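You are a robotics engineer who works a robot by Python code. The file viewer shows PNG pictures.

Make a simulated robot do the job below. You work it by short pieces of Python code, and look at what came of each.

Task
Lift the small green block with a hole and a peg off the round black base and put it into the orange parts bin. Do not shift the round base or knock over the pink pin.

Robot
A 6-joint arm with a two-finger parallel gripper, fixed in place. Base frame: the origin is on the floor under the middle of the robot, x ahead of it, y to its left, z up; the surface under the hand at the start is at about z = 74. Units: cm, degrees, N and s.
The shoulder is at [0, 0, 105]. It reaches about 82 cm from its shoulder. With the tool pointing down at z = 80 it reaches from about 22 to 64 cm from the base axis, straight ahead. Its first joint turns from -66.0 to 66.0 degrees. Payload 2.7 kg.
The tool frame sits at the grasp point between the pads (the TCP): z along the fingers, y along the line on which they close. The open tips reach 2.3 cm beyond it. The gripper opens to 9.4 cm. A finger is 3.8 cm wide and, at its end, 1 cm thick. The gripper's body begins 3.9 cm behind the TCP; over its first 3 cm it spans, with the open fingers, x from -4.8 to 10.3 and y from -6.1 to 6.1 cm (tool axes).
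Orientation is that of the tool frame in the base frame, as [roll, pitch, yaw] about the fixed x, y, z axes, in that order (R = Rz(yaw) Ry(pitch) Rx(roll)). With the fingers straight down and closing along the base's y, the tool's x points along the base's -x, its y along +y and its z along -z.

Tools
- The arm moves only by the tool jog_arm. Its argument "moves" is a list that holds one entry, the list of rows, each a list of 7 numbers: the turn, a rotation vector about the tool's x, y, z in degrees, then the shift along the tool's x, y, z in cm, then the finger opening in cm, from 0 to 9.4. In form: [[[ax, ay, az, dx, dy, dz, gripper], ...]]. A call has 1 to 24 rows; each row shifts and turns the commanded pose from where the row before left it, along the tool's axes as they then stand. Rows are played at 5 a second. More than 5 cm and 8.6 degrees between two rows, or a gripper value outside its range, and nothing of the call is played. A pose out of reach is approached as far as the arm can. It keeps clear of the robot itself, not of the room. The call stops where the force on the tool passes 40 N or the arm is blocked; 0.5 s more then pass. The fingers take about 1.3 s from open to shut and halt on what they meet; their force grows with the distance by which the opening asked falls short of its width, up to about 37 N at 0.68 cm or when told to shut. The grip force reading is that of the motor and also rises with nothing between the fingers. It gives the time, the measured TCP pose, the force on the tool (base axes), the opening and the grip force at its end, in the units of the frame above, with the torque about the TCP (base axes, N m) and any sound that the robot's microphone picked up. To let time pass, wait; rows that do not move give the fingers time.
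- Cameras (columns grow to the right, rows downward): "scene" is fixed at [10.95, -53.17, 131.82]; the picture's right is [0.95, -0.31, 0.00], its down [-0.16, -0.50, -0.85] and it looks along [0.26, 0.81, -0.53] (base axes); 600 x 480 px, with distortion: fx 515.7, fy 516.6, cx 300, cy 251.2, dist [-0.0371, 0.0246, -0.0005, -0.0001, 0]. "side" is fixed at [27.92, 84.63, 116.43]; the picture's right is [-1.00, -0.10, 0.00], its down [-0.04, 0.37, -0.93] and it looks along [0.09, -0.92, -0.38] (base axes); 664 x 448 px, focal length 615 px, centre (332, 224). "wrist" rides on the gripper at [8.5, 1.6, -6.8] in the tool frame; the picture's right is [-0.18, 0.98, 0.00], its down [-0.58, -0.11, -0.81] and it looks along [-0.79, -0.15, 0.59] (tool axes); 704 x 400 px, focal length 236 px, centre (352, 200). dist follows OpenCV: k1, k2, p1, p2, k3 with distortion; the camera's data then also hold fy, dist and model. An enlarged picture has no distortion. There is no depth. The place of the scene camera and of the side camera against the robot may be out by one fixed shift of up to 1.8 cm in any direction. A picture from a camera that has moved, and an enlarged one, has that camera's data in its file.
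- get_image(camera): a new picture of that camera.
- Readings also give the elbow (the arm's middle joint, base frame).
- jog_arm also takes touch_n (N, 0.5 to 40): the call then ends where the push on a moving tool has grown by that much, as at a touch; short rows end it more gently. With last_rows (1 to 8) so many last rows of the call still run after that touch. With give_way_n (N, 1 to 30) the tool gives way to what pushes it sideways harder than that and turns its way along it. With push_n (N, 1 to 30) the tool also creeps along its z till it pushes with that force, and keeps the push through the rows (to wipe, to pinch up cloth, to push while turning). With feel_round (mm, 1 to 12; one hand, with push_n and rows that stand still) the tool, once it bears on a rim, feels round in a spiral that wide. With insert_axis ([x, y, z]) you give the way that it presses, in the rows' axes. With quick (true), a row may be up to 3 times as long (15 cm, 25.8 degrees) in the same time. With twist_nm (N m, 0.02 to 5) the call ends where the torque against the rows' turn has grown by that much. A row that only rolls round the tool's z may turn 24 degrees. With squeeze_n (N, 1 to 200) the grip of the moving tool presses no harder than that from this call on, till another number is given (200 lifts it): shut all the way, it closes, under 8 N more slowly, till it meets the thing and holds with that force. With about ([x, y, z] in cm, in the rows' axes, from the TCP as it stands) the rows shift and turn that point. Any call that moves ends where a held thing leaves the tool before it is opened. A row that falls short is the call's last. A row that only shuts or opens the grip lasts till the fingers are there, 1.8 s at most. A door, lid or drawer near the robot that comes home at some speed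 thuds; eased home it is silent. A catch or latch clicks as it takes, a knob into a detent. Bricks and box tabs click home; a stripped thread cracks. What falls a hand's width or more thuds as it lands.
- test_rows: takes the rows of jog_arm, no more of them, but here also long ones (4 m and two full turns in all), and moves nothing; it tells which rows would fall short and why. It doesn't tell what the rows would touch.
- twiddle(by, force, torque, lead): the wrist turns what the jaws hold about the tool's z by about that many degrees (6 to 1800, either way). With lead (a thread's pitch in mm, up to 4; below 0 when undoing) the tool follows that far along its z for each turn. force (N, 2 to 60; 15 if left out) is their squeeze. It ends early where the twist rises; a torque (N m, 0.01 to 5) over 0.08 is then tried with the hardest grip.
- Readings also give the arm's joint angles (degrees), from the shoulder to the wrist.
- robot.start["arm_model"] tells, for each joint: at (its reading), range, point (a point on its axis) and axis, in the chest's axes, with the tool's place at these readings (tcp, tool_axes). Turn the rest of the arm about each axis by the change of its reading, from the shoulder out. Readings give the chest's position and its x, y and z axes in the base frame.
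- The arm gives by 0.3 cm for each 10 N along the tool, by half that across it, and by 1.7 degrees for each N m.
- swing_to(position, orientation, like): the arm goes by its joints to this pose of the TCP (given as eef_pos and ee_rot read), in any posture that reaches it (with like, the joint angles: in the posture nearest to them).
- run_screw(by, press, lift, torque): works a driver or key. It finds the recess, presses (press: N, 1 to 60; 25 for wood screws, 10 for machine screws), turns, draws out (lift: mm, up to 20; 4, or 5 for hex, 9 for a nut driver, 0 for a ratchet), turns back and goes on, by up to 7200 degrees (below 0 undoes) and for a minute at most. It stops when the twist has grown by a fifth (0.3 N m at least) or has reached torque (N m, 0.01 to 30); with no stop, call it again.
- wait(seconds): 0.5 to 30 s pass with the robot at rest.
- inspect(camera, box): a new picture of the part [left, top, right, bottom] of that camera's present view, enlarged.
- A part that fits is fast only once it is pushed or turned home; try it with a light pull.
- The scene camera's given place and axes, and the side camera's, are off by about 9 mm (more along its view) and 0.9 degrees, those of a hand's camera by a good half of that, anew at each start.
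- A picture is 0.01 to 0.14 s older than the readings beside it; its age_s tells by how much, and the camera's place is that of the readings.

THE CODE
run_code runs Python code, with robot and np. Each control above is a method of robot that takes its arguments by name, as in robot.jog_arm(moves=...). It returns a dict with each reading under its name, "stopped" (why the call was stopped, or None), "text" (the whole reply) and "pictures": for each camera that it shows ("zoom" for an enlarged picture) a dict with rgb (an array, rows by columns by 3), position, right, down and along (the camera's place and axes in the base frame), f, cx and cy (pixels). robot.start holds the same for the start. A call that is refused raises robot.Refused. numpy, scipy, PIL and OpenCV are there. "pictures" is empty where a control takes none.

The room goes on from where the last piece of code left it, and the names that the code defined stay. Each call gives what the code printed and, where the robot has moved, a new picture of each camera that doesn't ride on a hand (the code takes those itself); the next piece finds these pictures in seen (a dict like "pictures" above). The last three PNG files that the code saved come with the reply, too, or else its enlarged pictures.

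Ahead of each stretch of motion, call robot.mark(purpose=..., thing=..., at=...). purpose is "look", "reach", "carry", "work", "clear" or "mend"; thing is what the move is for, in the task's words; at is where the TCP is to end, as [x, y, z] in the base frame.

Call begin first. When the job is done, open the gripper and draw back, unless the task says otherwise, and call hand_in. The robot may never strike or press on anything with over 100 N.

Request:
begin()

```text
The code runs in /workdir/runs/start0.
t: 0.0
eef_pos: [38.13, -12.13, 108.91]
ee_rot: [180.0, -0.1, -180.0]
force: [-0.3, -0.9, 0.4]
torque: [0.01, 0.0, 0.02]
finger_gap: 9.4
gripper_force: 0.2
joint angles: [10.5, 11.3, 0.0, 101.2, 0.0, 67.5, -10.5]
elbow: [8.91, -1.63, 135.93]
chest position: [0.09, -0.01, 105.1]
chest axes: [[1.0, -0.0002, 0.0], [0.0002, 1.0, 0.0], [0.0, 0.0, 1.0]]
at 0 s; pictures: scene, side
```

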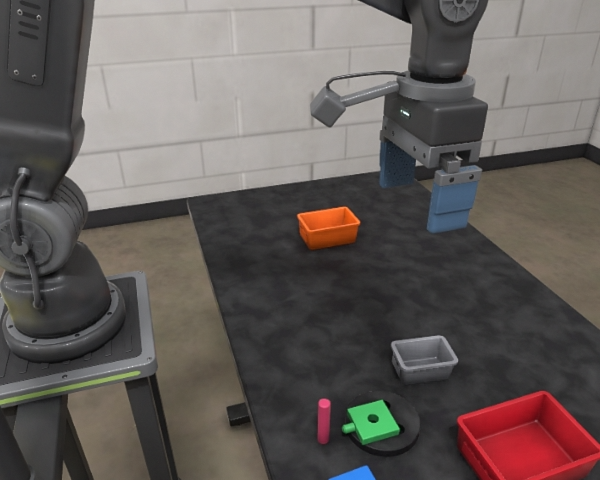

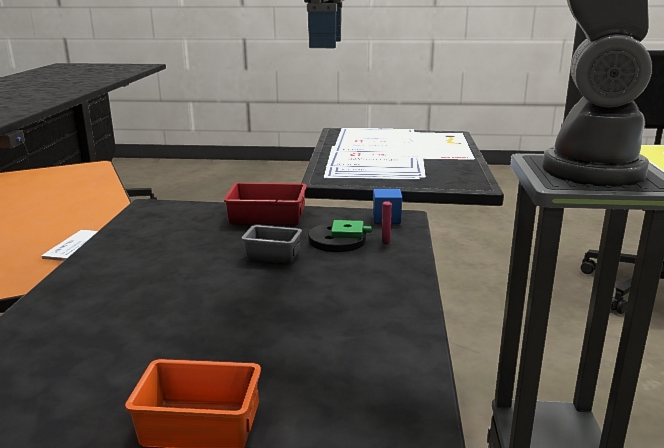

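```python
import numpy as np, cv2
from PIL import Image
print(robot.start.keys())
for k,v in robot.start['pictures'].items(): print(k,{a:b for a,b in v.items() if a!='rgb'})
print(robot.start['arm_model'])
z1=robot.inspect(camera='scene',box=[300,370,440,480]); 
z2=robot.inspect(camera='side',box=[295,180,415,270])
w=robot.get_image(camera='wrist')
for n,r in (('z1',z1),('z2',z2),('w',w)):
    for k,v in r['pictures'].items():
        print(n,k,v['rgb'].shape,{a:b for a,b in v.items() if a!='rgb'})
        Image.fromarray(v['rgb']).save(n+'.png')
```

```text
dict_keys(['stopped', 'text', 't', 'eef_pos', 'ee_rot', 'force', 'torque', 'finger_gap', 'gripper_force', 'joint angles', 'elbow', 'chest position', 'chest axes', 'pictures', 'arm_model'])
scene {'position': array([ 10.95, -53.17, 131.82]), 'right': array([ 0.9509, -0.3094,  0.    ]), 'down': array([-0.164 , -0.5041, -0.8479]), 'along': array([ 0.2623,  0.8063, -0.5301]), 'f': 515.7, 'cx': 300.0, 'cy': 251.2, 'fy': 516.6, 'dist': array([-0.0371,  0.0246, -0.0005, -0.0001,  0.    ]), 'model': 'radial', 'age_s': 0.118}
wrist {'position': array([ 29.59, -10.38, 115.84]), 'right': array([ 0.1861,  0.9825, -0.0011]), 'down': array([ 0.582 , -0.1093,  0.8059]), 'along': array([ 0.7916, -0.1506, -0.5922]), 'f': 236.5, 'cx': 352.0, 'cy': 200.0, 'age_s': 0.107}
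side {'position': array([ 27.92,  84.63, 116.43]), 'right': array([-0.9952, -0.0977,  0.    ]), 'down': array([-0.0366,  0.3733, -0.927 ]), 'along': array([ 0.0905, -0.9226, -0.3751]), 'f': 615.4, 'cx': 332.0, 'cy': 224.0, 'age_s': 0.119}
{'at': [10.5, 11.31, 0.0, 101.2, 0.0, 67.46, -10.49], 'range': [[-64.0, 64.0], [-84.0, 118.0], [0.0, 0.0], [2.0, 147.0], [-164.0, 164.0], [-115.0, 115.0], [-172.0, 172.0]], 'point': [[0.0, 0.0, -11.7], [0.0, 0.0, 0.0], [1.85, -0.34, 9.41], [8.89, -1.65, 30.83], [19.25, -3.57, 29.51], [38.13, -12.01, 21.18], [38.14, -12.01, 14.68]], 'axis': [[0.0, 0.0, -1.0], [0.1822, 0.9833, 0.0], [0.0, 0.0, 0.0], [0.1822, 0.9833, 0.0], [0.9083, -0.1683, -0.3828], [0.1822, 0.9833, 0.0], [0.0006, -0.0001, -1.0]], 'slides': [False, False, False, False, False, False, False], 'tcp': [38.14, -12.01, 3.98], 'tool_axes': [[-1.0, 0.0002, -0.0006], [0.0002, 1.0, -0.0001], [0.0006, -0.0001, -1.0]]}
z1 zoom (479, 600, 3) {'position': array([ 10.95, -53.17, 131.82]), 'right': array([ 0.9509, -0.3094,  0.    ]), 'down': array([-0.164 , -0.5041, -0.8479]), 'along': array([ 0.2623,  0.8063, -0.5301]), 'f': 2190.6, 'cx': -0.1, 'cy': -502.8, 'age_s': 0.118}
z2 zoom (448, 664, 3) {'position': array([ 27.92,  84.63, 116.43]), 'right': array([-0.9952, -0.0977,  0.    ]), 'down': array([-0.0366,  0.3733, -0.927 ]), 'along': array([ 0.0905, -0.9226, -0.3751]), 'f': 3063.5, 'cx': 217.5, 'cy': 219.0, 'age_s': 0.119}
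w wrist (400, 704, 3) {'position': array([ 29.59, -10.38, 115.84]), 'right': array([ 0.1861,  0.9825, -0.0011]), 'down': array([ 0.582 , -0.1093,  0.8059]), 'along': array([ 0.7916, -0.1506, -0.5922]), 'f': 236.5, 'cx': 352.0, 'cy': 200.0, 'age_s': 0.107}
at 0 s; pictures: z1.png, z2.png, w.png
```

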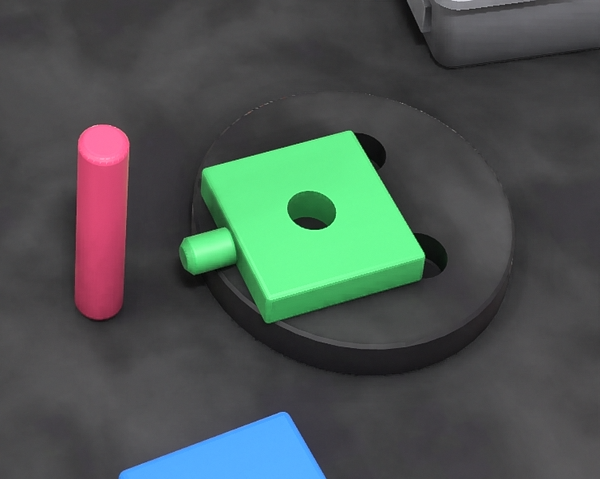

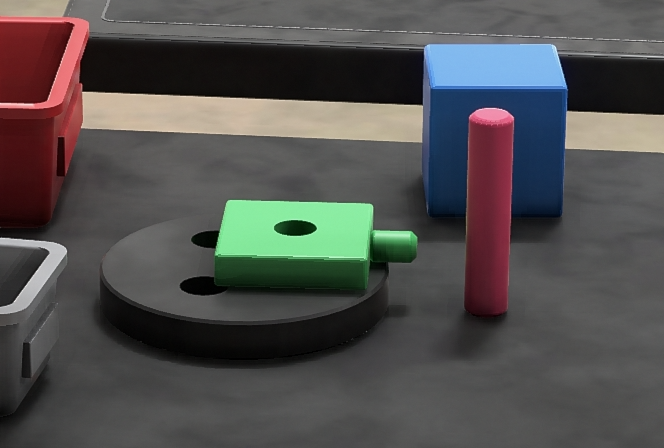

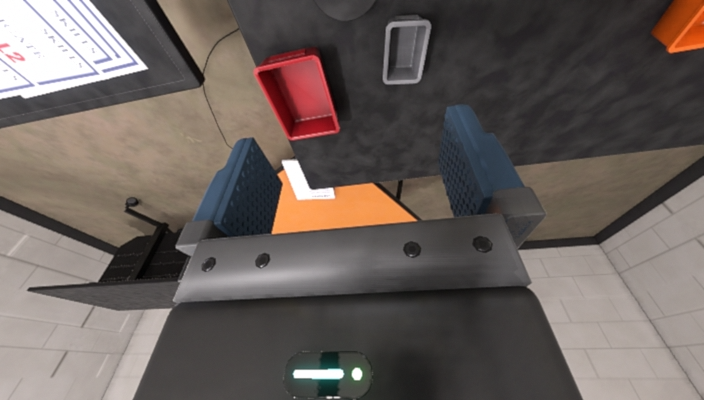

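```python
def ray(c,u,v):
    x=(u-c['cx'])/c['f']; y=(v-c['cy'])/c.get('fy',c['f'])
    if 'dist' in c and c['dist'] is not None:
        K=np.array([[c['f'],0,c['cx']],[0,c.get('fy',c['f']),c['cy']],[0,0,1]])
        x,y=cv2.undistortPoints(np.array([[[u,v]]],float),K,np.array(c['dist'],float))[0,0]
    d=np.array(c['along'])+x*np.array(c['right'])+y*np.array(c['down'])
    return np.array(c['position'],float),d/np.linalg.norm(d)
def onz(c,u,v,z):
    p,d=ray(c,u,v); return p+d*(z-p[2])/d[2]
def tri(*obs):
    A=np.zeros((3,3));b=np.zeros(3);R=[]
    for c,u,v in obs:
        p,d=ray(c,u,v);M=np.eye(3)-np.outer(d,d);A+=M;b+=M@p;R.append((p,M))
    X=np.linalg.solve(A,b)
    return X.round(2),[round(float(np.linalg.norm(M@(X-p))),2) for p,M in R]
def proj(c,X):
    q=np.array(X,float)-c['position'];z=q@c['along']
    return np.array([c['cx']+c['f']*(q@c['right'])/z,c['cy']+c.get('fy',c['f'])*(q@c['down'])/z])
A=z1['pictures']['zoom'];B=z2['pictures']['zoom']
print('hole',tri((A,312,210),(B,295,228)))
print('pin top',tri((A,104,143),(B,492,116)))
for n,a,b in [('c -x+y',(202,170),(369,261)),('c +x+y',(353,130),(215,256)),('c +x-y',(425,256),(227,201)),('c -x-y',(268,300),(373,205)),('pegtip',(188,256),(417,246))]:
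    print(n,tri((A,*a),(B,*b)))
z3=robot.inspect(camera='scene',box=[280,185,380,265]); z4=robot.inspect(camera='side',box=[110,340,270,448])
z5=robot.inspect(camera='scene',box=[360,100,510,240]); 
for n,r in (('z3',z3),('z4',z4),('z5',z5)):
    Image.fromarray(r['pictures']['zoom']['rgb']).save(n+'.png')
```

```text
hole (array([ 34.63, -12.28,  76.75]), [0.14, 0.14])
pin top (array([ 27.96, -11.53,  81.33]), [0.23, 0.23])
c -x+y (array([31.97, -9.73, 76.71]), [0.13, 0.13])
c +x+y (array([37.2 , -9.72, 76.7 ]), [0.06, 0.06])
c +x-y (array([ 37.22, -14.85,  76.63]), [0.13, 0.13])
c -x-y (array([ 32.04, -14.86,  76.66]), [0.18, 0.18])
pegtip (array([ 30.46, -12.33,  76.24]), [0.13, 0.13])
at 0 s; pictures: z3.png, z4.png, z5.png
```

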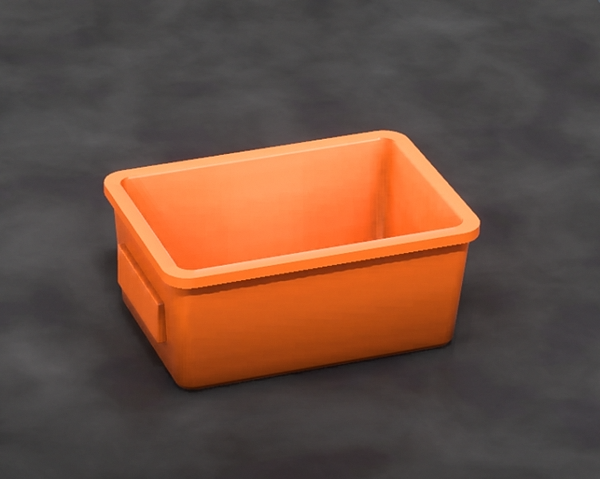

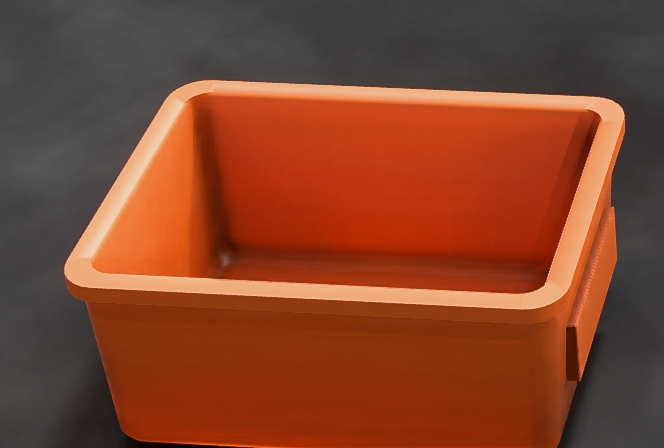

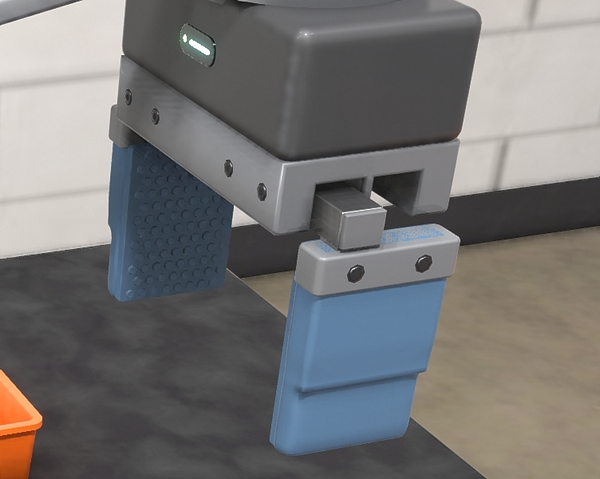

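```python
C=z3['pictures']['zoom'];D=z4['pictures']['zoom'];E=z5['pictures']['zoom']
for n,a,b in [('rim -x+y',(100,176),(566,311)),('rim +x+y',(396,127),(57,283)),('rim +x-y',(486,226),(188,78)),('rim -x-y',(174,284),(628,99))]:
    print(n,tri((C,*a),(D,*b)))
for n,a,b in [('in -x+y',(119,179),(543,294)),('in +x+y',(390,136),(86,272)),('in +x-y',(467,223),(196,92)),('in -x-y',(182,271),(603,111))]:
    print(n,tri((C,*a),(D,*b)))
for z in (73.5,74,74.5):
    print(z,onz(C,182,392,z),onz(C,454,343,z),onz(A,99,307,z),onz(B,487,309,z))
z6=robot.inspect(camera='side',box=[270,0,380,74]);F=z6['pictures']['zoom']
Image.fromarray(F['rgb']).save('z6.png')
tcp=np.array(robot.start['eef_pos'])
im=E['rgb'].copy();im2=F['rgb'].copy()
for sx in (-1.9,1.9):
  for y in (-5.7,-4.7,4.7,5.7):
    X=tcp+[sx,y,-2.3]
    print(X,proj(E,X).round(),proj(F,X).round())
    cv2.circle(im,tuple(int(t) for t in proj(E,X)),2,(255,0,0),-1)
    cv2.circle(im2,tuple(int(t) for t in proj(F,X)),2,(255,0,0),-1)
Image.fromarray(im).save('e.png');Image.fromarray(im2).save('f.png')
```

```text
rim -x+y (array([40.33, 40.42, 79.64]), [0.32, 0.32])
rim +x+y (array([51.82, 40.53, 79.65]), [0.37, 0.37])
rim +x-y (array([51.87, 32.53, 79.63]), [0.43, 0.43])
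rim -x-y (array([40.51, 32.45, 79.55]), [0.22, 0.22])
in -x+y (array([40.93, 39.96, 79.66]), [0.29, 0.29])
in +x+y (array([51.38, 40.03, 79.59]), [0.38, 0.38])
in +x-y (array([51.43, 33.06, 79.58]), [0.38, 0.38])
in -x-y (array([41.01, 33.09, 79.61]), [0.23, 0.23])
73.5 [41.98794006 35.10356161 73.5       ] [52.57337834 35.22928843 73.5       ] [ 27.86722137 -11.27632748  73.5       ] [ 28.12014688 -13.56062869  73.5       ]
74 [41.72183975 34.3467581  74.        ] [52.21652496 34.47140701 74.        ] [ 27.72218346 -11.63549819  74.        ] [ 28.11781579 -12.4170155   74.        ]
74.5 [41.45573944 33.58995458 74.5       ] [51.85967158 33.7135256  74.5       ] [ 27.57714555 -11.99466891  74.5       ] [ 28.11548471 -11.27340231  74.5       ]
[ 36.23 -17.83 106.61] [312. 496.] [440. 247.]
[ 36.23 -16.83 106.61] [293. 478.] [437. 250.]
[ 36.23  -7.43 106.61] [143. 337.] [404. 289.]
[ 36.23  -6.43 106.61] [129. 324.] [401. 294.]
[ 40.03 -17.83 106.61] [430. 474.] [298. 245.]
[ 40.03 -16.83 106.61] [410. 457.] [294. 249.]
[ 40.03  -7.43 106.61] [247. 321.] [248. 288.]
[ 40.03  -6.43 106.61] [232. 309.] [242. 292.]
at 0 s; pictures: z6.png, e.png, f.png
```

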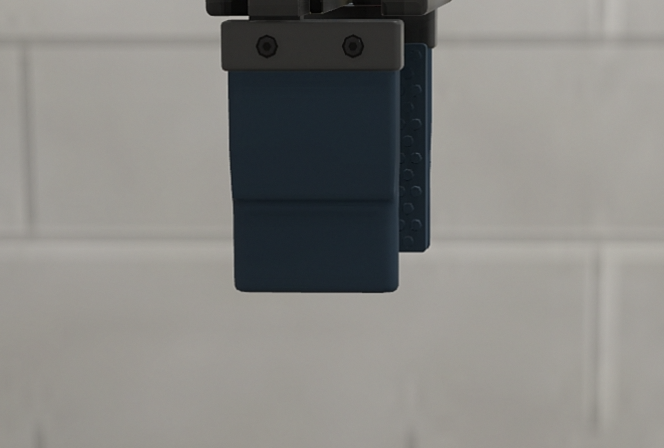

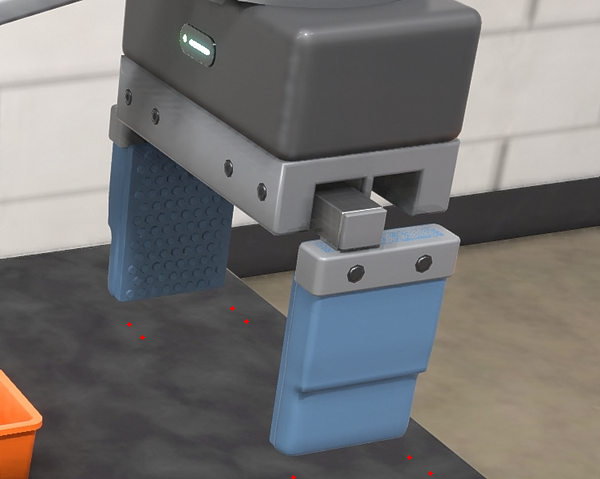

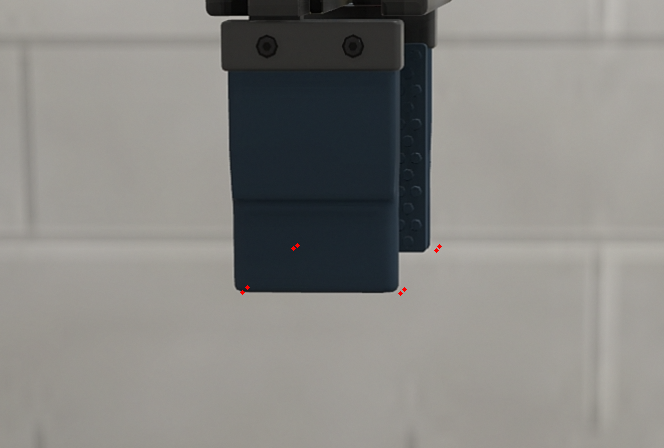

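```python
print('far -x inner', tri((E,121,302),(F,397,288)), 'near finger -x inner', tri((E,272,441),(F,430,251)))
z7=robot.inspect(camera='scene',box=[290,197,370,257]);G=z7['pictures']['zoom']
z8=robot.inspect(camera='scene',box=[300,60,500,220]);H=z8['pictures']['zoom']
z9=robot.inspect(camera='scene',box=[330,390,410,454]);I=z9['pictures']['zoom']
for n,c in (('g',G),('h',H),('i',I)):
    print(c['rgb'].shape,c['f'])
    Image.fromarray(c['rgb']).resize((c['rgb'].shape[1]*2,c['rgb'].shape[0]*2),Image.LANCZOS).save(n+'.png')
```

```text
far -x inner (array([ 36.29,  -5.49, 106.91]), [0.09, 0.09]) near finger -x inner (array([ 36.35, -15.24, 106.83]), [0.12, 0.12])
(479, 600, 3) 3863.8
(479, 600, 3) 1530.9
(479, 600, 3) 3799.1
at 0 s; pictures: g.png, h.png, i.png
```

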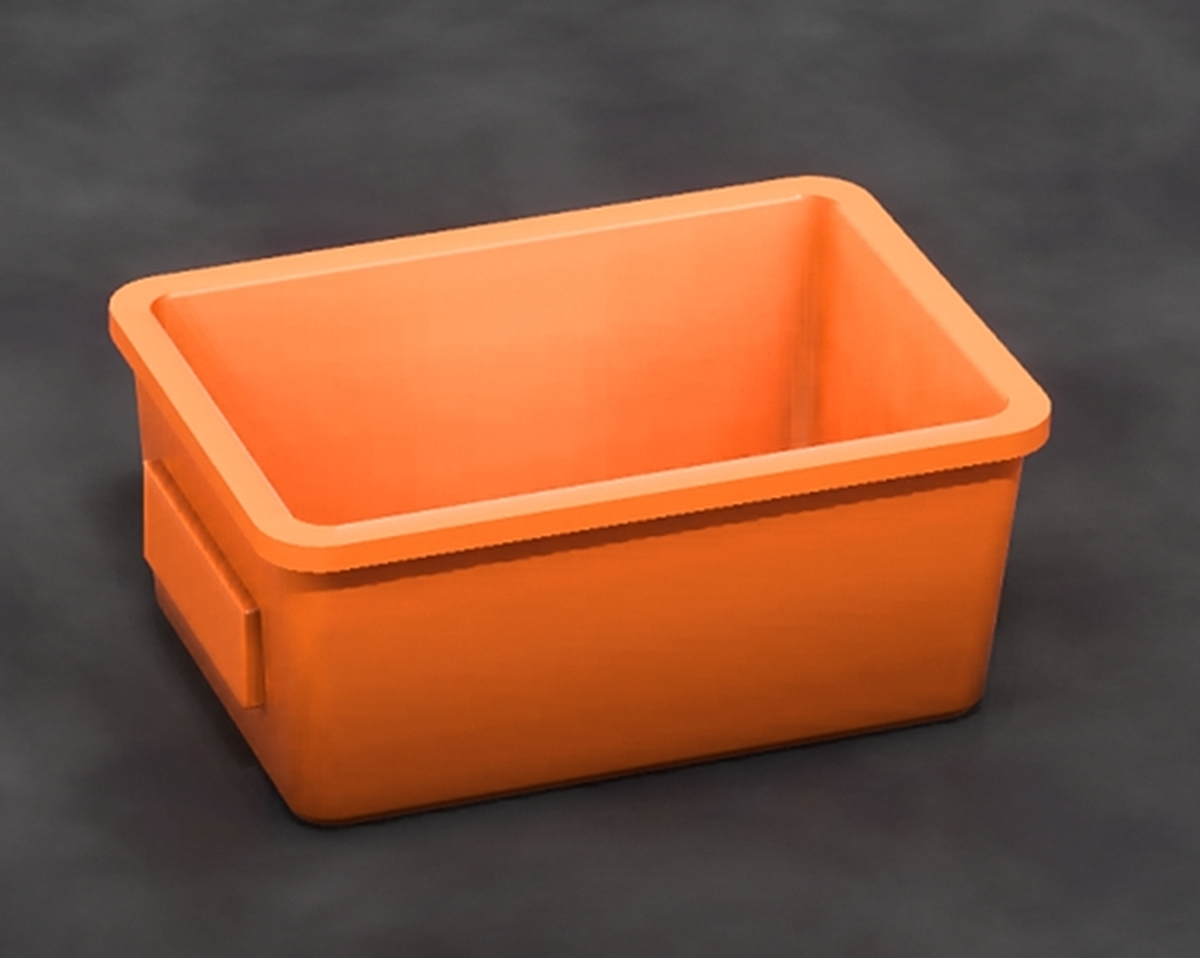

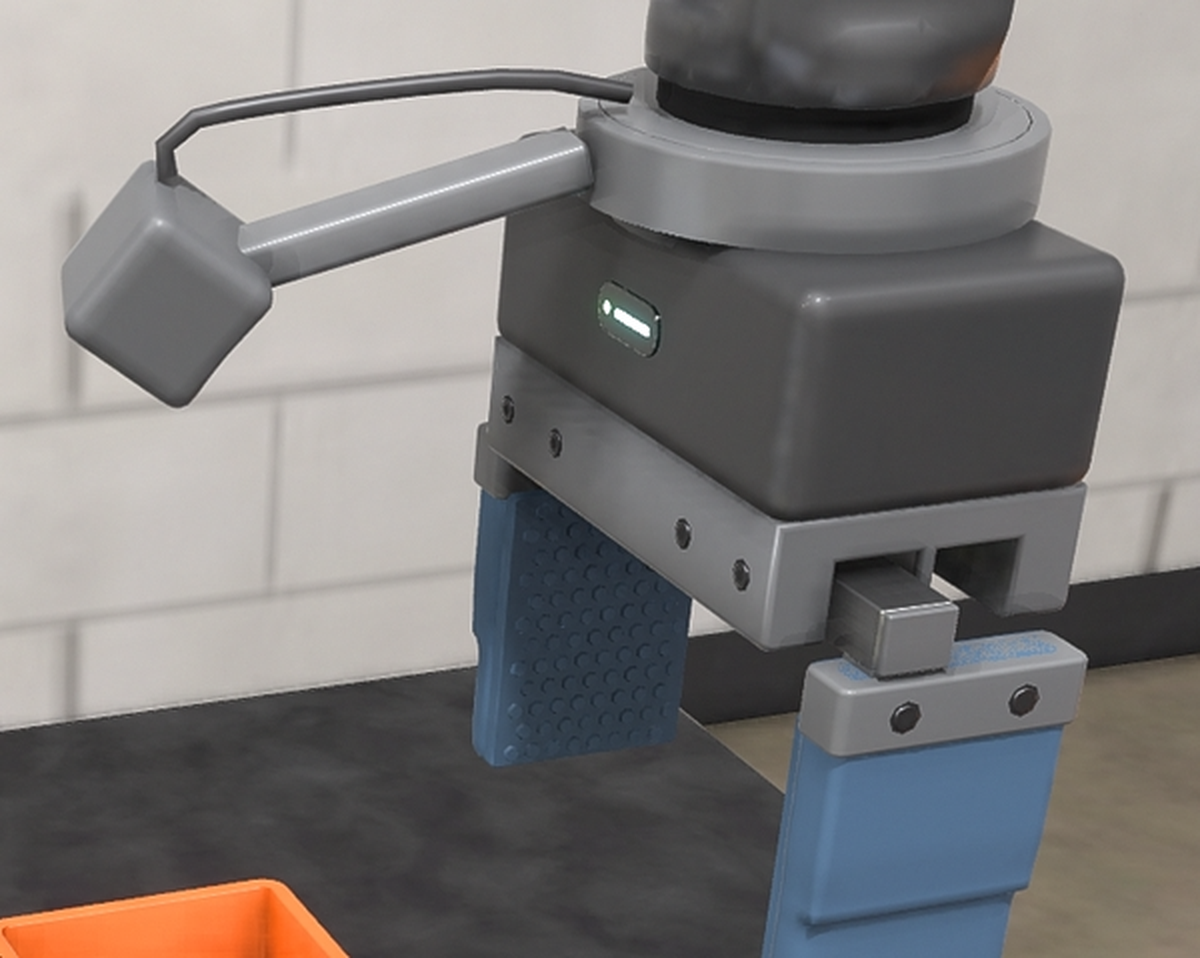

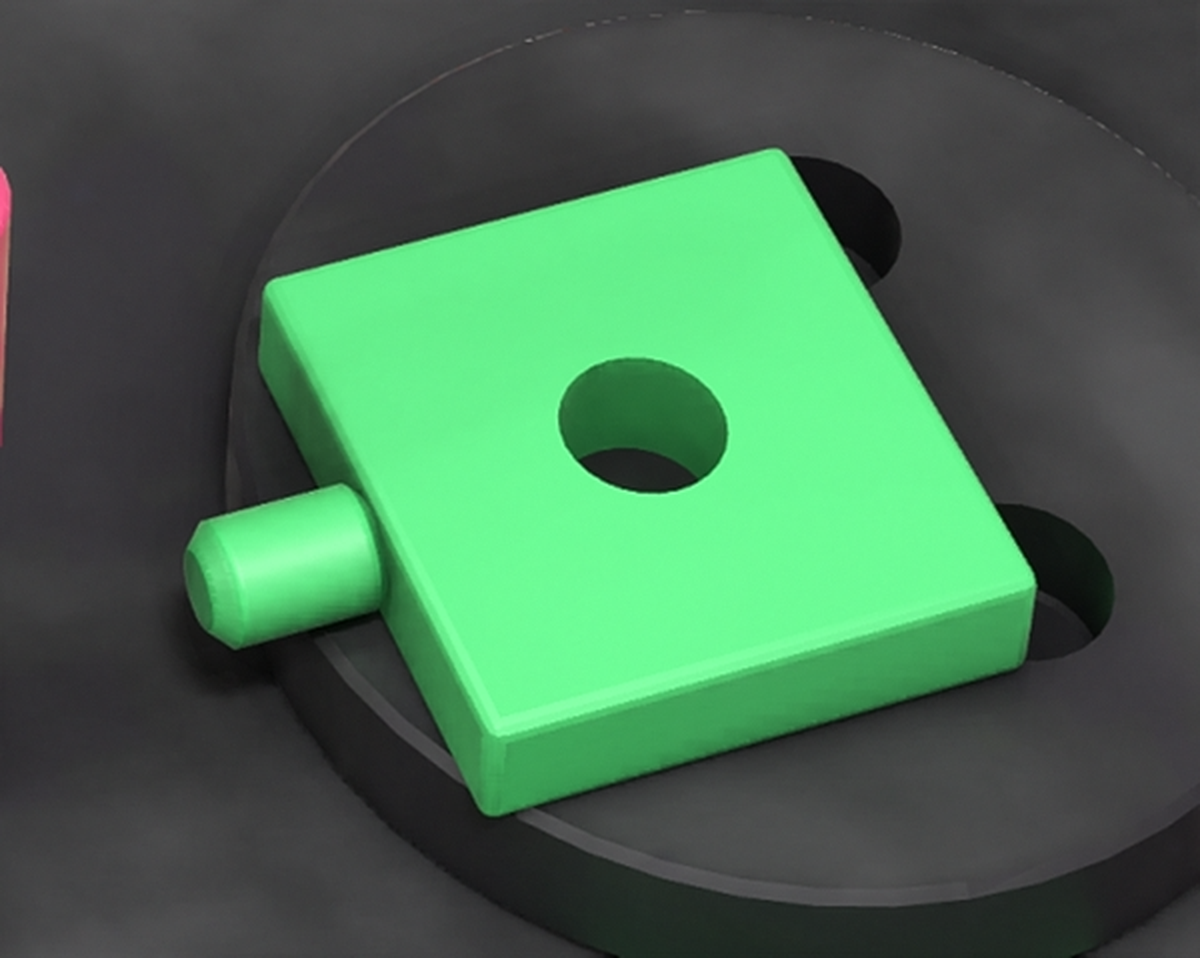

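```python
def onplane(c,u,v,ax,val):
    p,d=ray(c,u,v); return (p+d*(val-p[ax])/d[ax]).round(2)
h=lambda u,v:((u+.5)/2-.5,(v+.5)/2-.5)
print('inner far edge',[onz(G,*h(*p),79.6).round(2) for p in [(200,291),(500,243),(780,199)]])
print('inner near edge',[onz(G,*h(*p),79.6).round(2) for p in [(350,523),(650,473),(970,421)]])
print('inner left',[onz(G,*h(*p),79.6).round(2) for p in [(160,323),(280,500)]])
print('inner right',[onz(G,*h(*p),79.6).round(2) for p in [(845,213),(995,388)]])
print('side: near inner',[onz(D,*p,79.6).round(2) for p in [(110,273),(520,293)]],'far inner',[onz(D,*p,79.6).round(2) for p in [(220,94),(580,108)]])
for z in (74.3,74.6,74.9):
    print(z,'bottom near',[onz(G,*h(*p),z).round(2) for p in [(350,822),(950,716)]],'bottom left',[onz(G,*h(*p),z).round(2) for p in [(160,605),(290,805)]], 'side bottom',[onz(D,*p,z).round(2) for p in [(140,441),(330,447)]], 'inner floor far',[onz(D,*p,z+.2).round(2) for p in [(240,252),(520,264)]])
print('block bottom corner',onplane(I,*h(492,815),1,-14.86),onplane(I,*h(497,730),1,-14.86),onplane(I,*h(1025,665),1,-14.85),onplane(I,*h(1035,583),1,-14.85))
print('peg tip',onplane(I,*h(201,591),1,-12.29),onplane(B,417,246,1,-12.29),onplane(B,371,246,1,-12.29))
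print('block top',[onz(I,*h(*p),76.7).round(2) for p in [(262,282),(780,146),(1037,583),(495,735)]])
print('side block',onplane(B,290,259,1,-9.72),onplane(B,290,288,1,-9.72))
print('cam low corner',onplane(H,*h(180,407),1,-10.38-1.2+1.75),onplane(H,*h(765,650),1,-12.13-5.0+1.75))
```

```text
inner far edge [array([42.09, 40.24, 79.6 ]), array([46.71, 40.3 , 79.6 ]), array([51.1 , 40.33, 79.6 ])]
inner near edge [array([41.92, 33.21, 79.6 ]), array([46.31, 33.24, 79.6 ]), array([51.1 , 33.24, 79.6 ])]
inner left [array([41.24, 39.49, 79.6 ]), array([41.21, 34.11, 79.6 ])]
inner right [array([51.84, 39.62, 79.6 ]), array([51.81, 34.02, 79.6 ])]
side: near inner [array([50.38, 40.29, 79.6 ]), array([41.15, 40.06, 79.6 ])] far inner [array([50.34, 33.44, 79.6 ]), array([41.36, 33.15, 79.6 ])]
74.3 bottom near [array([42.25, 33.94, 74.3 ]), array([51.43, 33.99, 74.3 ])] bottom left [array([41.58, 40.53, 74.3 ]), array([41.59, 34.63, 74.3 ])] side bottom [array([50.57, 39.66, 74.3 ]), array([46.12, 39.42, 74.3 ])] inner floor far [array([50.51, 33.02, 74.5 ]), array([43.25, 32.79, 74.5 ])]
74.6 bottom near [array([42.08, 33.48, 74.6 ]), array([51.22, 33.54, 74.6 ])] bottom left [array([41.42, 40.04, 74.6 ]), array([41.43, 34.17, 74.6 ])] side bottom [array([50.41, 39.98, 74.6 ]), array([45.99, 39.74, 74.6 ])] inner floor far [array([50.34, 33.39, 74.8 ]), array([43.14, 33.16, 74.8 ])]
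74.9 bottom near [array([41.92, 33.03, 74.9 ]), array([51.01, 33.08, 74.9 ])] bottom left [array([41.26, 39.56, 74.9 ]), array([41.27, 33.71, 74.9 ])] side bottom [array([50.25, 40.3 , 74.9 ]), array([45.86, 40.06, 74.9 ])] inner floor far [array([50.18, 33.76, 75.1 ]), array([43.03, 33.53, 75.1 ])]
block bottom corner [ 31.93 -14.86  75.57] [ 31.9  -14.86  76.72] [ 37.1  -14.85  75.52] [ 37.07 -14.85  76.63]
peg tip [ 30.22 -12.29  76.13] [ 30.58 -12.29  76.3 ] [ 32.15 -12.29  76.24]
block top [array([31.85, -9.68, 76.7 ]), array([37.08, -9.69, 76.7 ]), array([ 37.06, -14.9 ,  76.7 ]), array([ 31.87, -14.89,  76.7 ])]
side block [34.74 -9.72 76.72] [34.73 -9.72 75.67]
cam low corner [ 27.97  -9.83 116.26] [ 35.47 -15.38 113.46]
at 0 s; pictures: none, as the robot has not moved
```

```python
from scipy.spatial.transform import Rotation as Rot
def Rof(e): return Rot.from_euler('xyz',e,degrees=True)
def mkrows(p0,R0,pts,Rs,gs):
    rows=[];p=np.array(p0,float);R=R0
    for q,Rq,g in zip(pts,Rs,gs):
        rows.append([*(R.inv()*Rq).as_rotvec(degrees=True),*R.inv().apply(np.array(q)-p),float(g)])
        p=np.array(q,float);R=Rq
    return [[round(float(t),4) for t in r] for r in rows]
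def bez(P,t):
    P=[np.array(p,float) for p in P]
    while len(P)>1: P=[a+(b-a)*t for a,b in zip(P[:-1],P[1:])]
    return P[0]
def ease(n): 
    t=np.arange(1,n+1)/n; return t*t*(3-2*t)
def show(r): print(r['text'])
p0=np.array(robot.start['eef_pos']);R0=Rof(robot.start['ee_rot'])
RD=Rof([180,0,180])
tgt=np.array([34.55,-14.0,82.0])
s=ease(11)
pts=[bez([p0,tgt+[0,0,12],tgt],t) for t in s]
rows=mkrows(p0,R0,pts,[RD]*len(s),[9.4-(9.4-7.2)*t for t in s])
print(np.round([np.linalg.norm(r[3:6]) for r in rows],1))
print(robot.test_rows(moves=[rows])['text'])
robot.mark(purpose='reach',thing='small green block',at=[34.55,-14.0,78.0])
r=robot.jog_arm(moves=[rows]);show(r)
cmd=tgt.copy()
w1=robot.get_image(camera='wrist')['pictures']['wrist']
A1=robot.inspect(camera='scene',box=[305,330,455,450])['pictures']['zoom']
B1=robot.inspect(camera='side',box=[295,170,415,251])['pictures']['zoom']
def save2(c,n): Image.fromarray(c['rgb']).resize((c['rgb'].shape[1]*2,c['rgb'].shape[0]*2),Image.LANCZOS).save(n+'.png')
save2(w1,'w1');save2(A1,'a1');save2(B1,'b1')
```

```text
[0.7 1.9 2.8 3.4 3.7 3.7 3.5 3.  2.4 1.6 0.6]
every row is in reach
t: 2.5
eef_pos: [34.51, -13.95, 81.94]
ee_rot: [-180.0, 0.2, 179.9]
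force: [0.3, 1.9, -1.1]
torque: [0.02, 0.0, -0.05]
finger_gap: 7.19
gripper_force: 0.0
joint angles: [14.4, 39.5, 0.0, 118.9, 0.2, 21.4, -14.6]
elbow: [21.68, -5.96, 127.95]
joints allow a turn about the tool's z of: [180.0, -160.0]
chest position: [0.09, -0.01, 105.1]
chest axes: [[1.0, 0.0, 0.0], [0.0, 1.0, 0.0], [0.0, 0.0, 1.0]]
at 3 s; pictures: scene, side, w1.png, a1.png, b1.png
```

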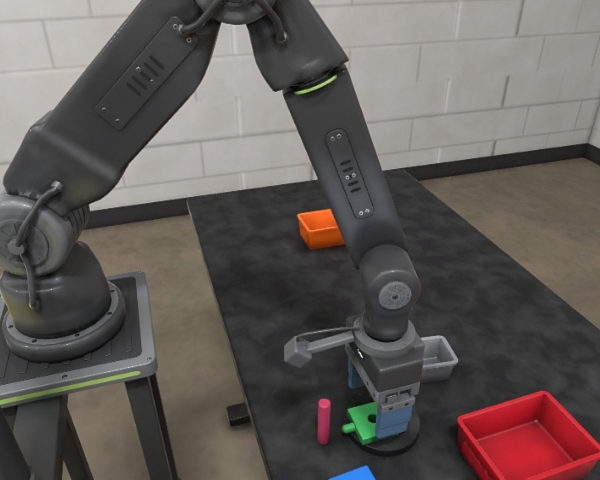

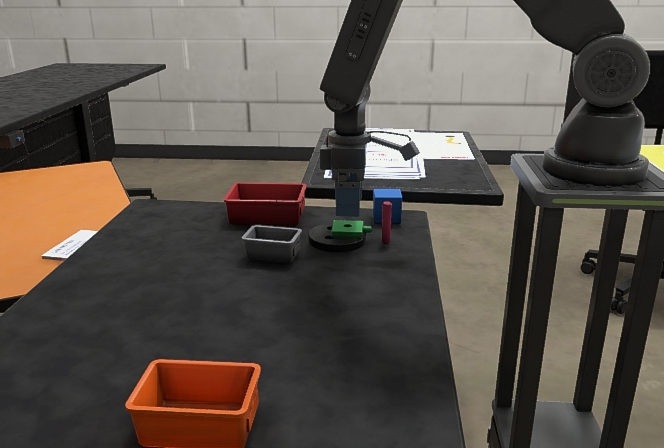

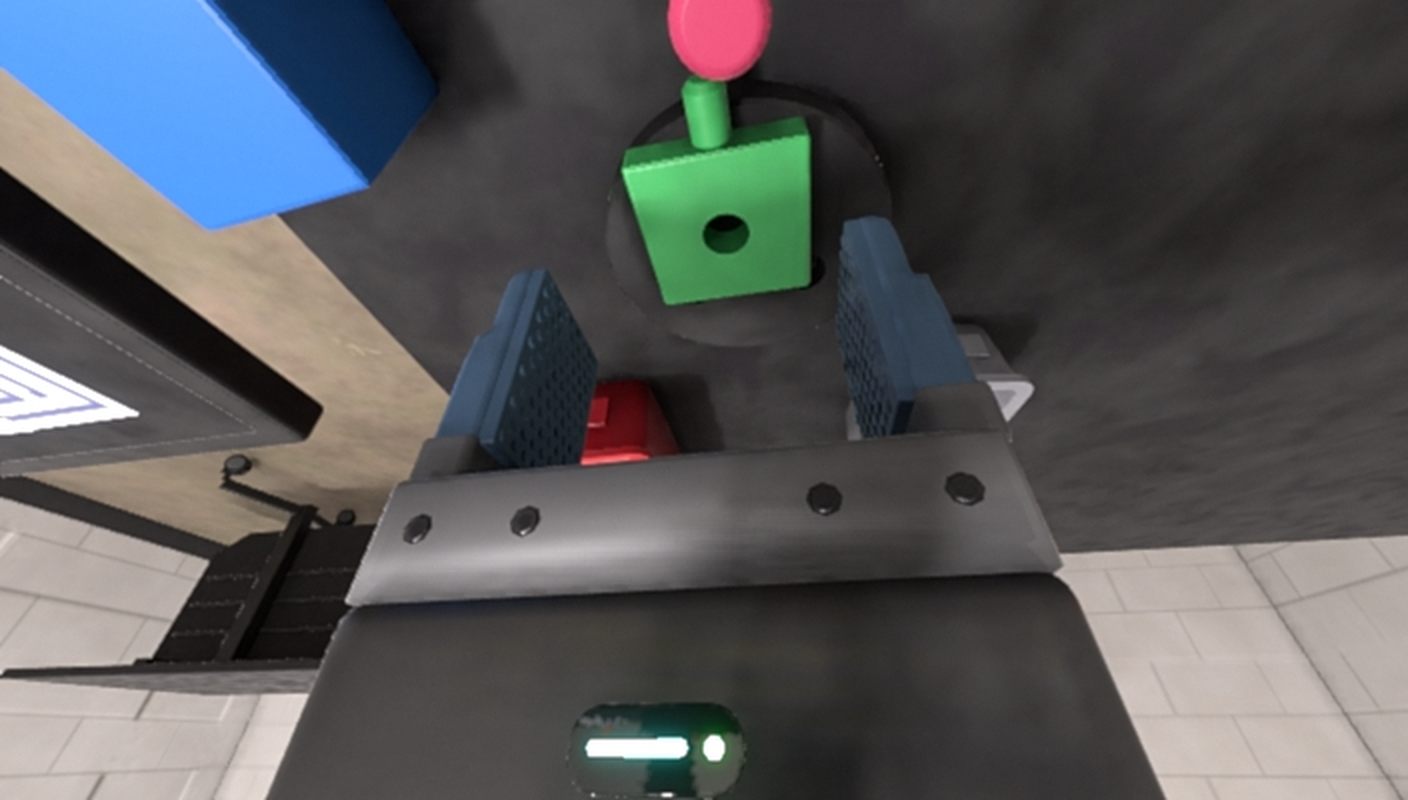

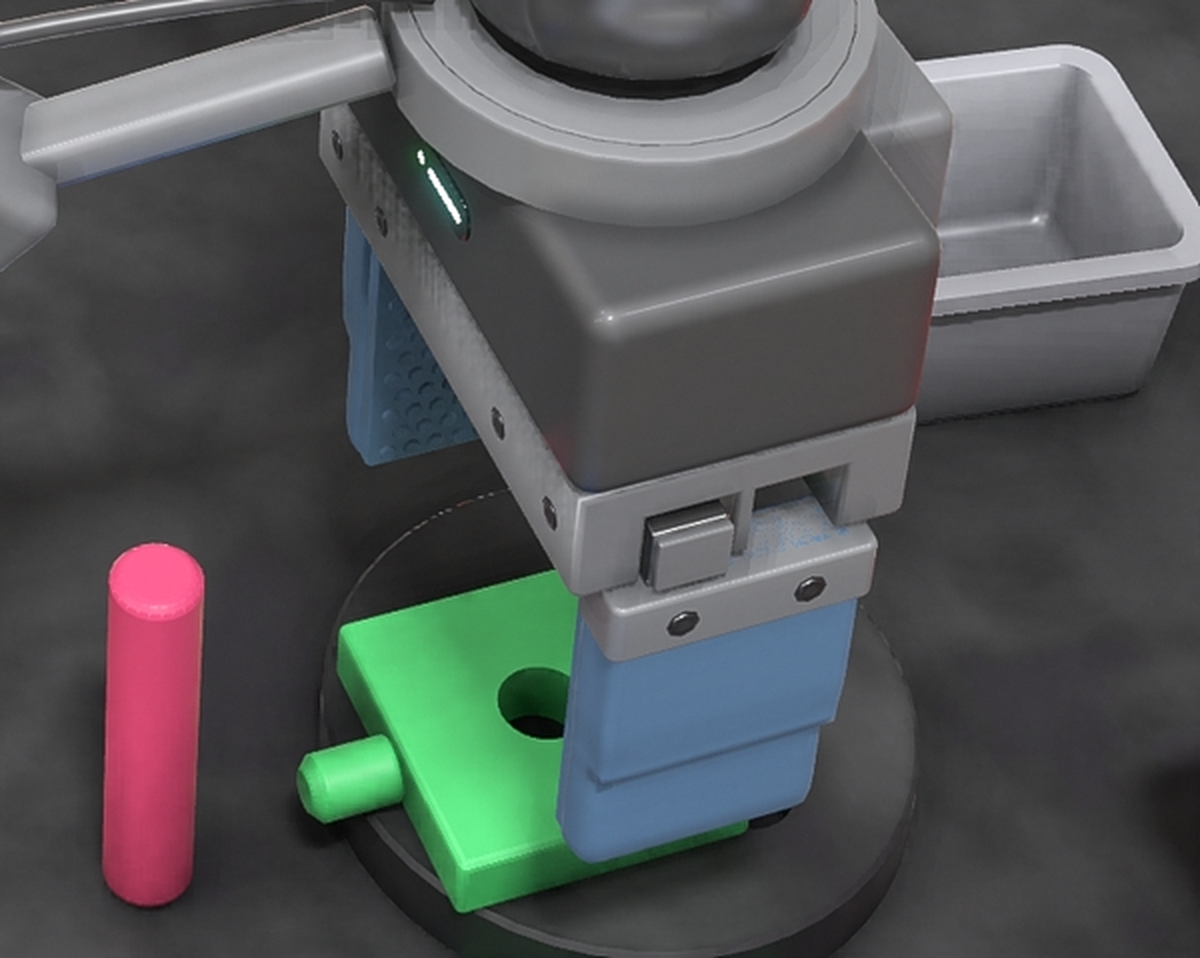

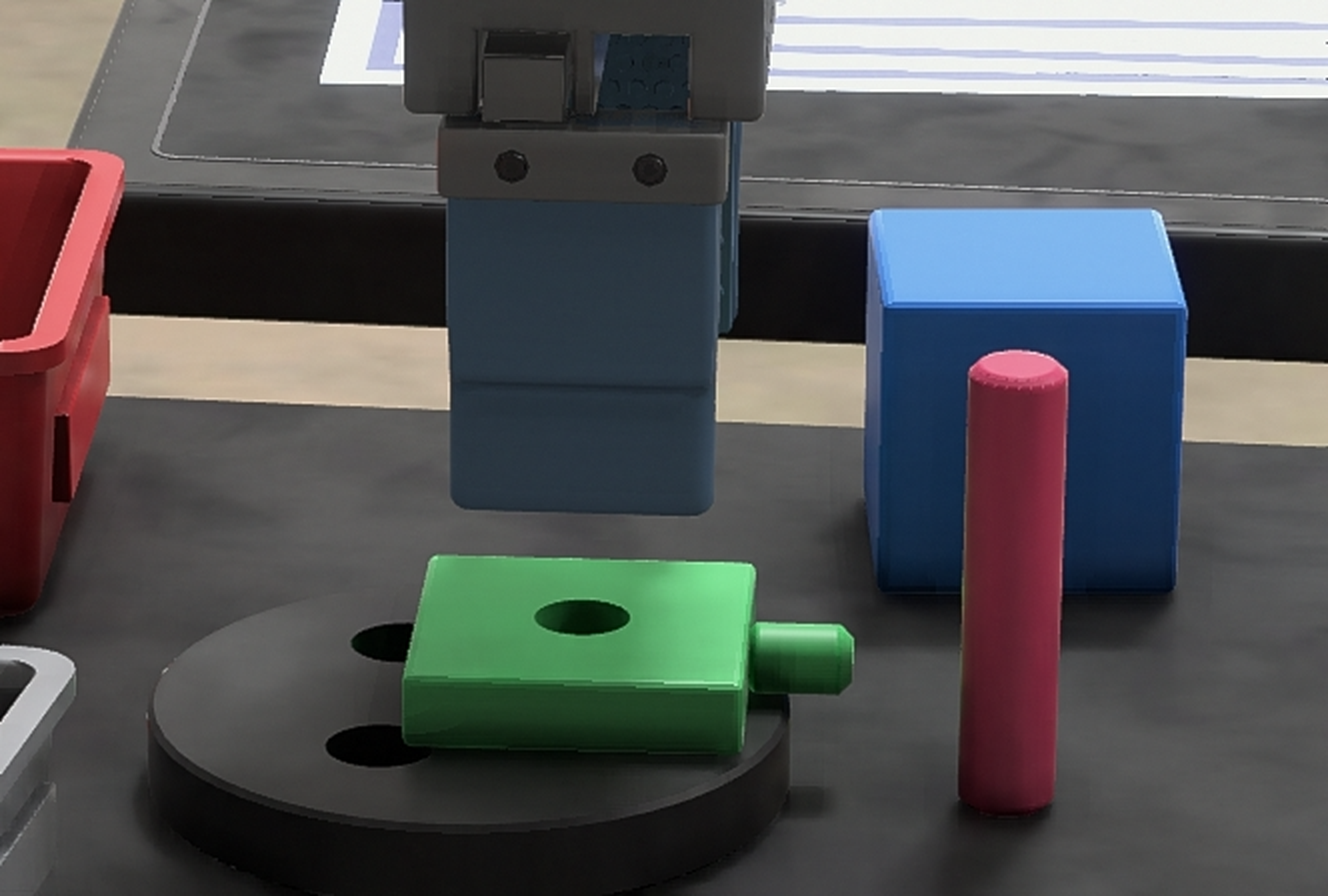

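```python
from scipy.optimize import least_squares
tcp=np.array(r['eef_pos']);Rt=Rof(r['ee_rot'])
T=lambda x,y,z: tcp+Rt.apply([x,y,z])
g=7.19/2
# shift of each fixed camera from finger corners (virtual sharp corners)
fa=[(T(1.9,g,2.3),h(368,467)),(T(1.9,-g-1,2.3),h(580,869)),(T(-1.9,-g-1,2.3),h(806,806))]
fb=[(T(-1.9,g+1,2.3),h(451,510)),(T(1.9,g+1,2.3),h(714,517)),(T(1.9,-g,2.3),h(735,335))]
for c,f in ((A1,fa),(B1,fb)):
    print([ (np.array(uv)-proj(c,X)).round(1) for X,uv in f])
def shifted(c,f):
    d=np.mean([np.array(uv)-proj(c,X) for X,uv in f],0); c2=dict(c); c2['cx']=c['cx']+d[0]; c2['cy']=c['cy']+d[1]; return c2
A1c=shifted(A1,fa);B1c=shifted(B1,fb)
print('-x+y',tri((A1c,*h(339,626)),(B1c,*h(747,688))))
print('-x-y',tri((A1c,*h(461,868)),(B1c,*h(756,563))))
print('hole',tri((A1c,*h(542,703)),(B1c,*h(582,617))))
wc=[h(622,169),h(810,134),h(812,286),h(665,305)]
print('wrist finger',proj(w1,T(1.9,g,2.3))*2,proj(w1,T(1.9,-g,2.3))*2,proj(w1,T(-1.9,-g,2.3))*2,proj(w1,T(-1.9,g,2.3))*2)
for z in (76.2,76.4,76.6):
    P=np.array([onz(w1,*p,z) for p in wc]);print(z,P.round(2).tolist(),P.mean(0).round(2),[round(np.linalg.norm(P[i]-P[(i+1)%4]),2) for i in range(4)])
```

```text
[array([-18.7, -28.7]), array([-20.2, -26.6]), array([-20.1, -25.3])]
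[array([-3.7, -0.3]), array([ 0.2, -1.8]), array([-4.2,  0.4])]
-x+y (array([ 32.11, -10.73,  76.39]), [0.05, 0.05])
-x-y (array([ 32.15, -15.79,  76.39]), [0.02, 0.02])
hole (array([ 34.75, -13.25,  76.4 ]), [0.0, 0.0])
wrist finger [848.69529913 221.14570856] [540.63476092 270.33641766] [597.73086769 370.35506875] [840.59820634 340.2260616 ]
76.2 [[32.27, -15.76, 76.2], [32.28, -10.74, 76.2], [37.33, -10.71, 76.2], [37.24, -15.84, 76.2]] [ 34.78 -13.26  76.2 ] [np.float64(5.02), np.float64(5.05), np.float64(5.14), np.float64(4.98)]
76.4 [[32.17, -15.71, 76.4], [32.19, -10.77, 76.4], [37.16, -10.74, 76.4], [37.07, -15.79, 76.4]] [ 34.64 -13.25  76.4 ] [np.float64(4.94), np.float64(4.97), np.float64(5.06), np.float64(4.9)]
76.6 [[32.07, -15.65, 76.6], [32.09, -10.79, 76.6], [36.98, -10.76, 76.6], [36.89, -15.73, 76.6]] [ 34.51 -13.24  76.6 ] [np.float64(4.86), np.float64(4.89), np.float64(4.97), np.float64(4.82)]
at 3 s; pictures: none, as the robot has not moved
```

```python
p0=np.array(r['eef_pos'])
gp=np.array([34.7,-13.25,77.85])
s=ease(5)
pts=[bez([p0,gp+[0,0,2.6],gp+[0,0,1.2],gp],t) for t in s]
rows=mkrows(p0,RD,pts,[RD]*5,[7.2,7.2,7.0,6.7,6.4])
rows+=[[0,0,0,0,0,0,0.0]]
robot.mark(purpose='reach',thing='small green block',at=gp.tolist())
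r=robot.jog_arm(moves=[rows],squeeze_n=20);show(r)
w2=robot.get_image(camera='wrist')['pictures']['wrist']
A2=robot.inspect(camera='scene',box=[300,370,440,480])['pictures']['zoom']
B2=robot.inspect(camera='side',box=[295,180,415,270])['pictures']['zoom']
save2(w2,'w2');Image.fromarray(A2['rgb']).save('a2.png');Image.fromarray(B2['rgb']).save('b2.png')
```

```text
t: 4.8
eef_pos: [34.94, -13.22, 77.87]
ee_rot: [-180.0, 0.1, 179.9]
force: [-0.8, 0.7, 0.2]
torque: [0.01, 0.02, -0.01]
finger_gap: 5.15
gripper_force: 18.2
joint angles: [13.4, 46.6, 0.0, 116.9, 0.1, 16.4, -13.6]
elbow: [24.44, -5.74, 125.0]
joints allow a turn about the tool's z of: [180.0, -160.0]
chest position: [0.09, -0.01, 105.1]
chest axes: [[1.0, 0.0, 0.0], [0.0, 1.0, 0.0], [0.0, 0.0, 1.0]]
at 5 s; pictures: scene, side, w2.png, a2.png, b2.png
```

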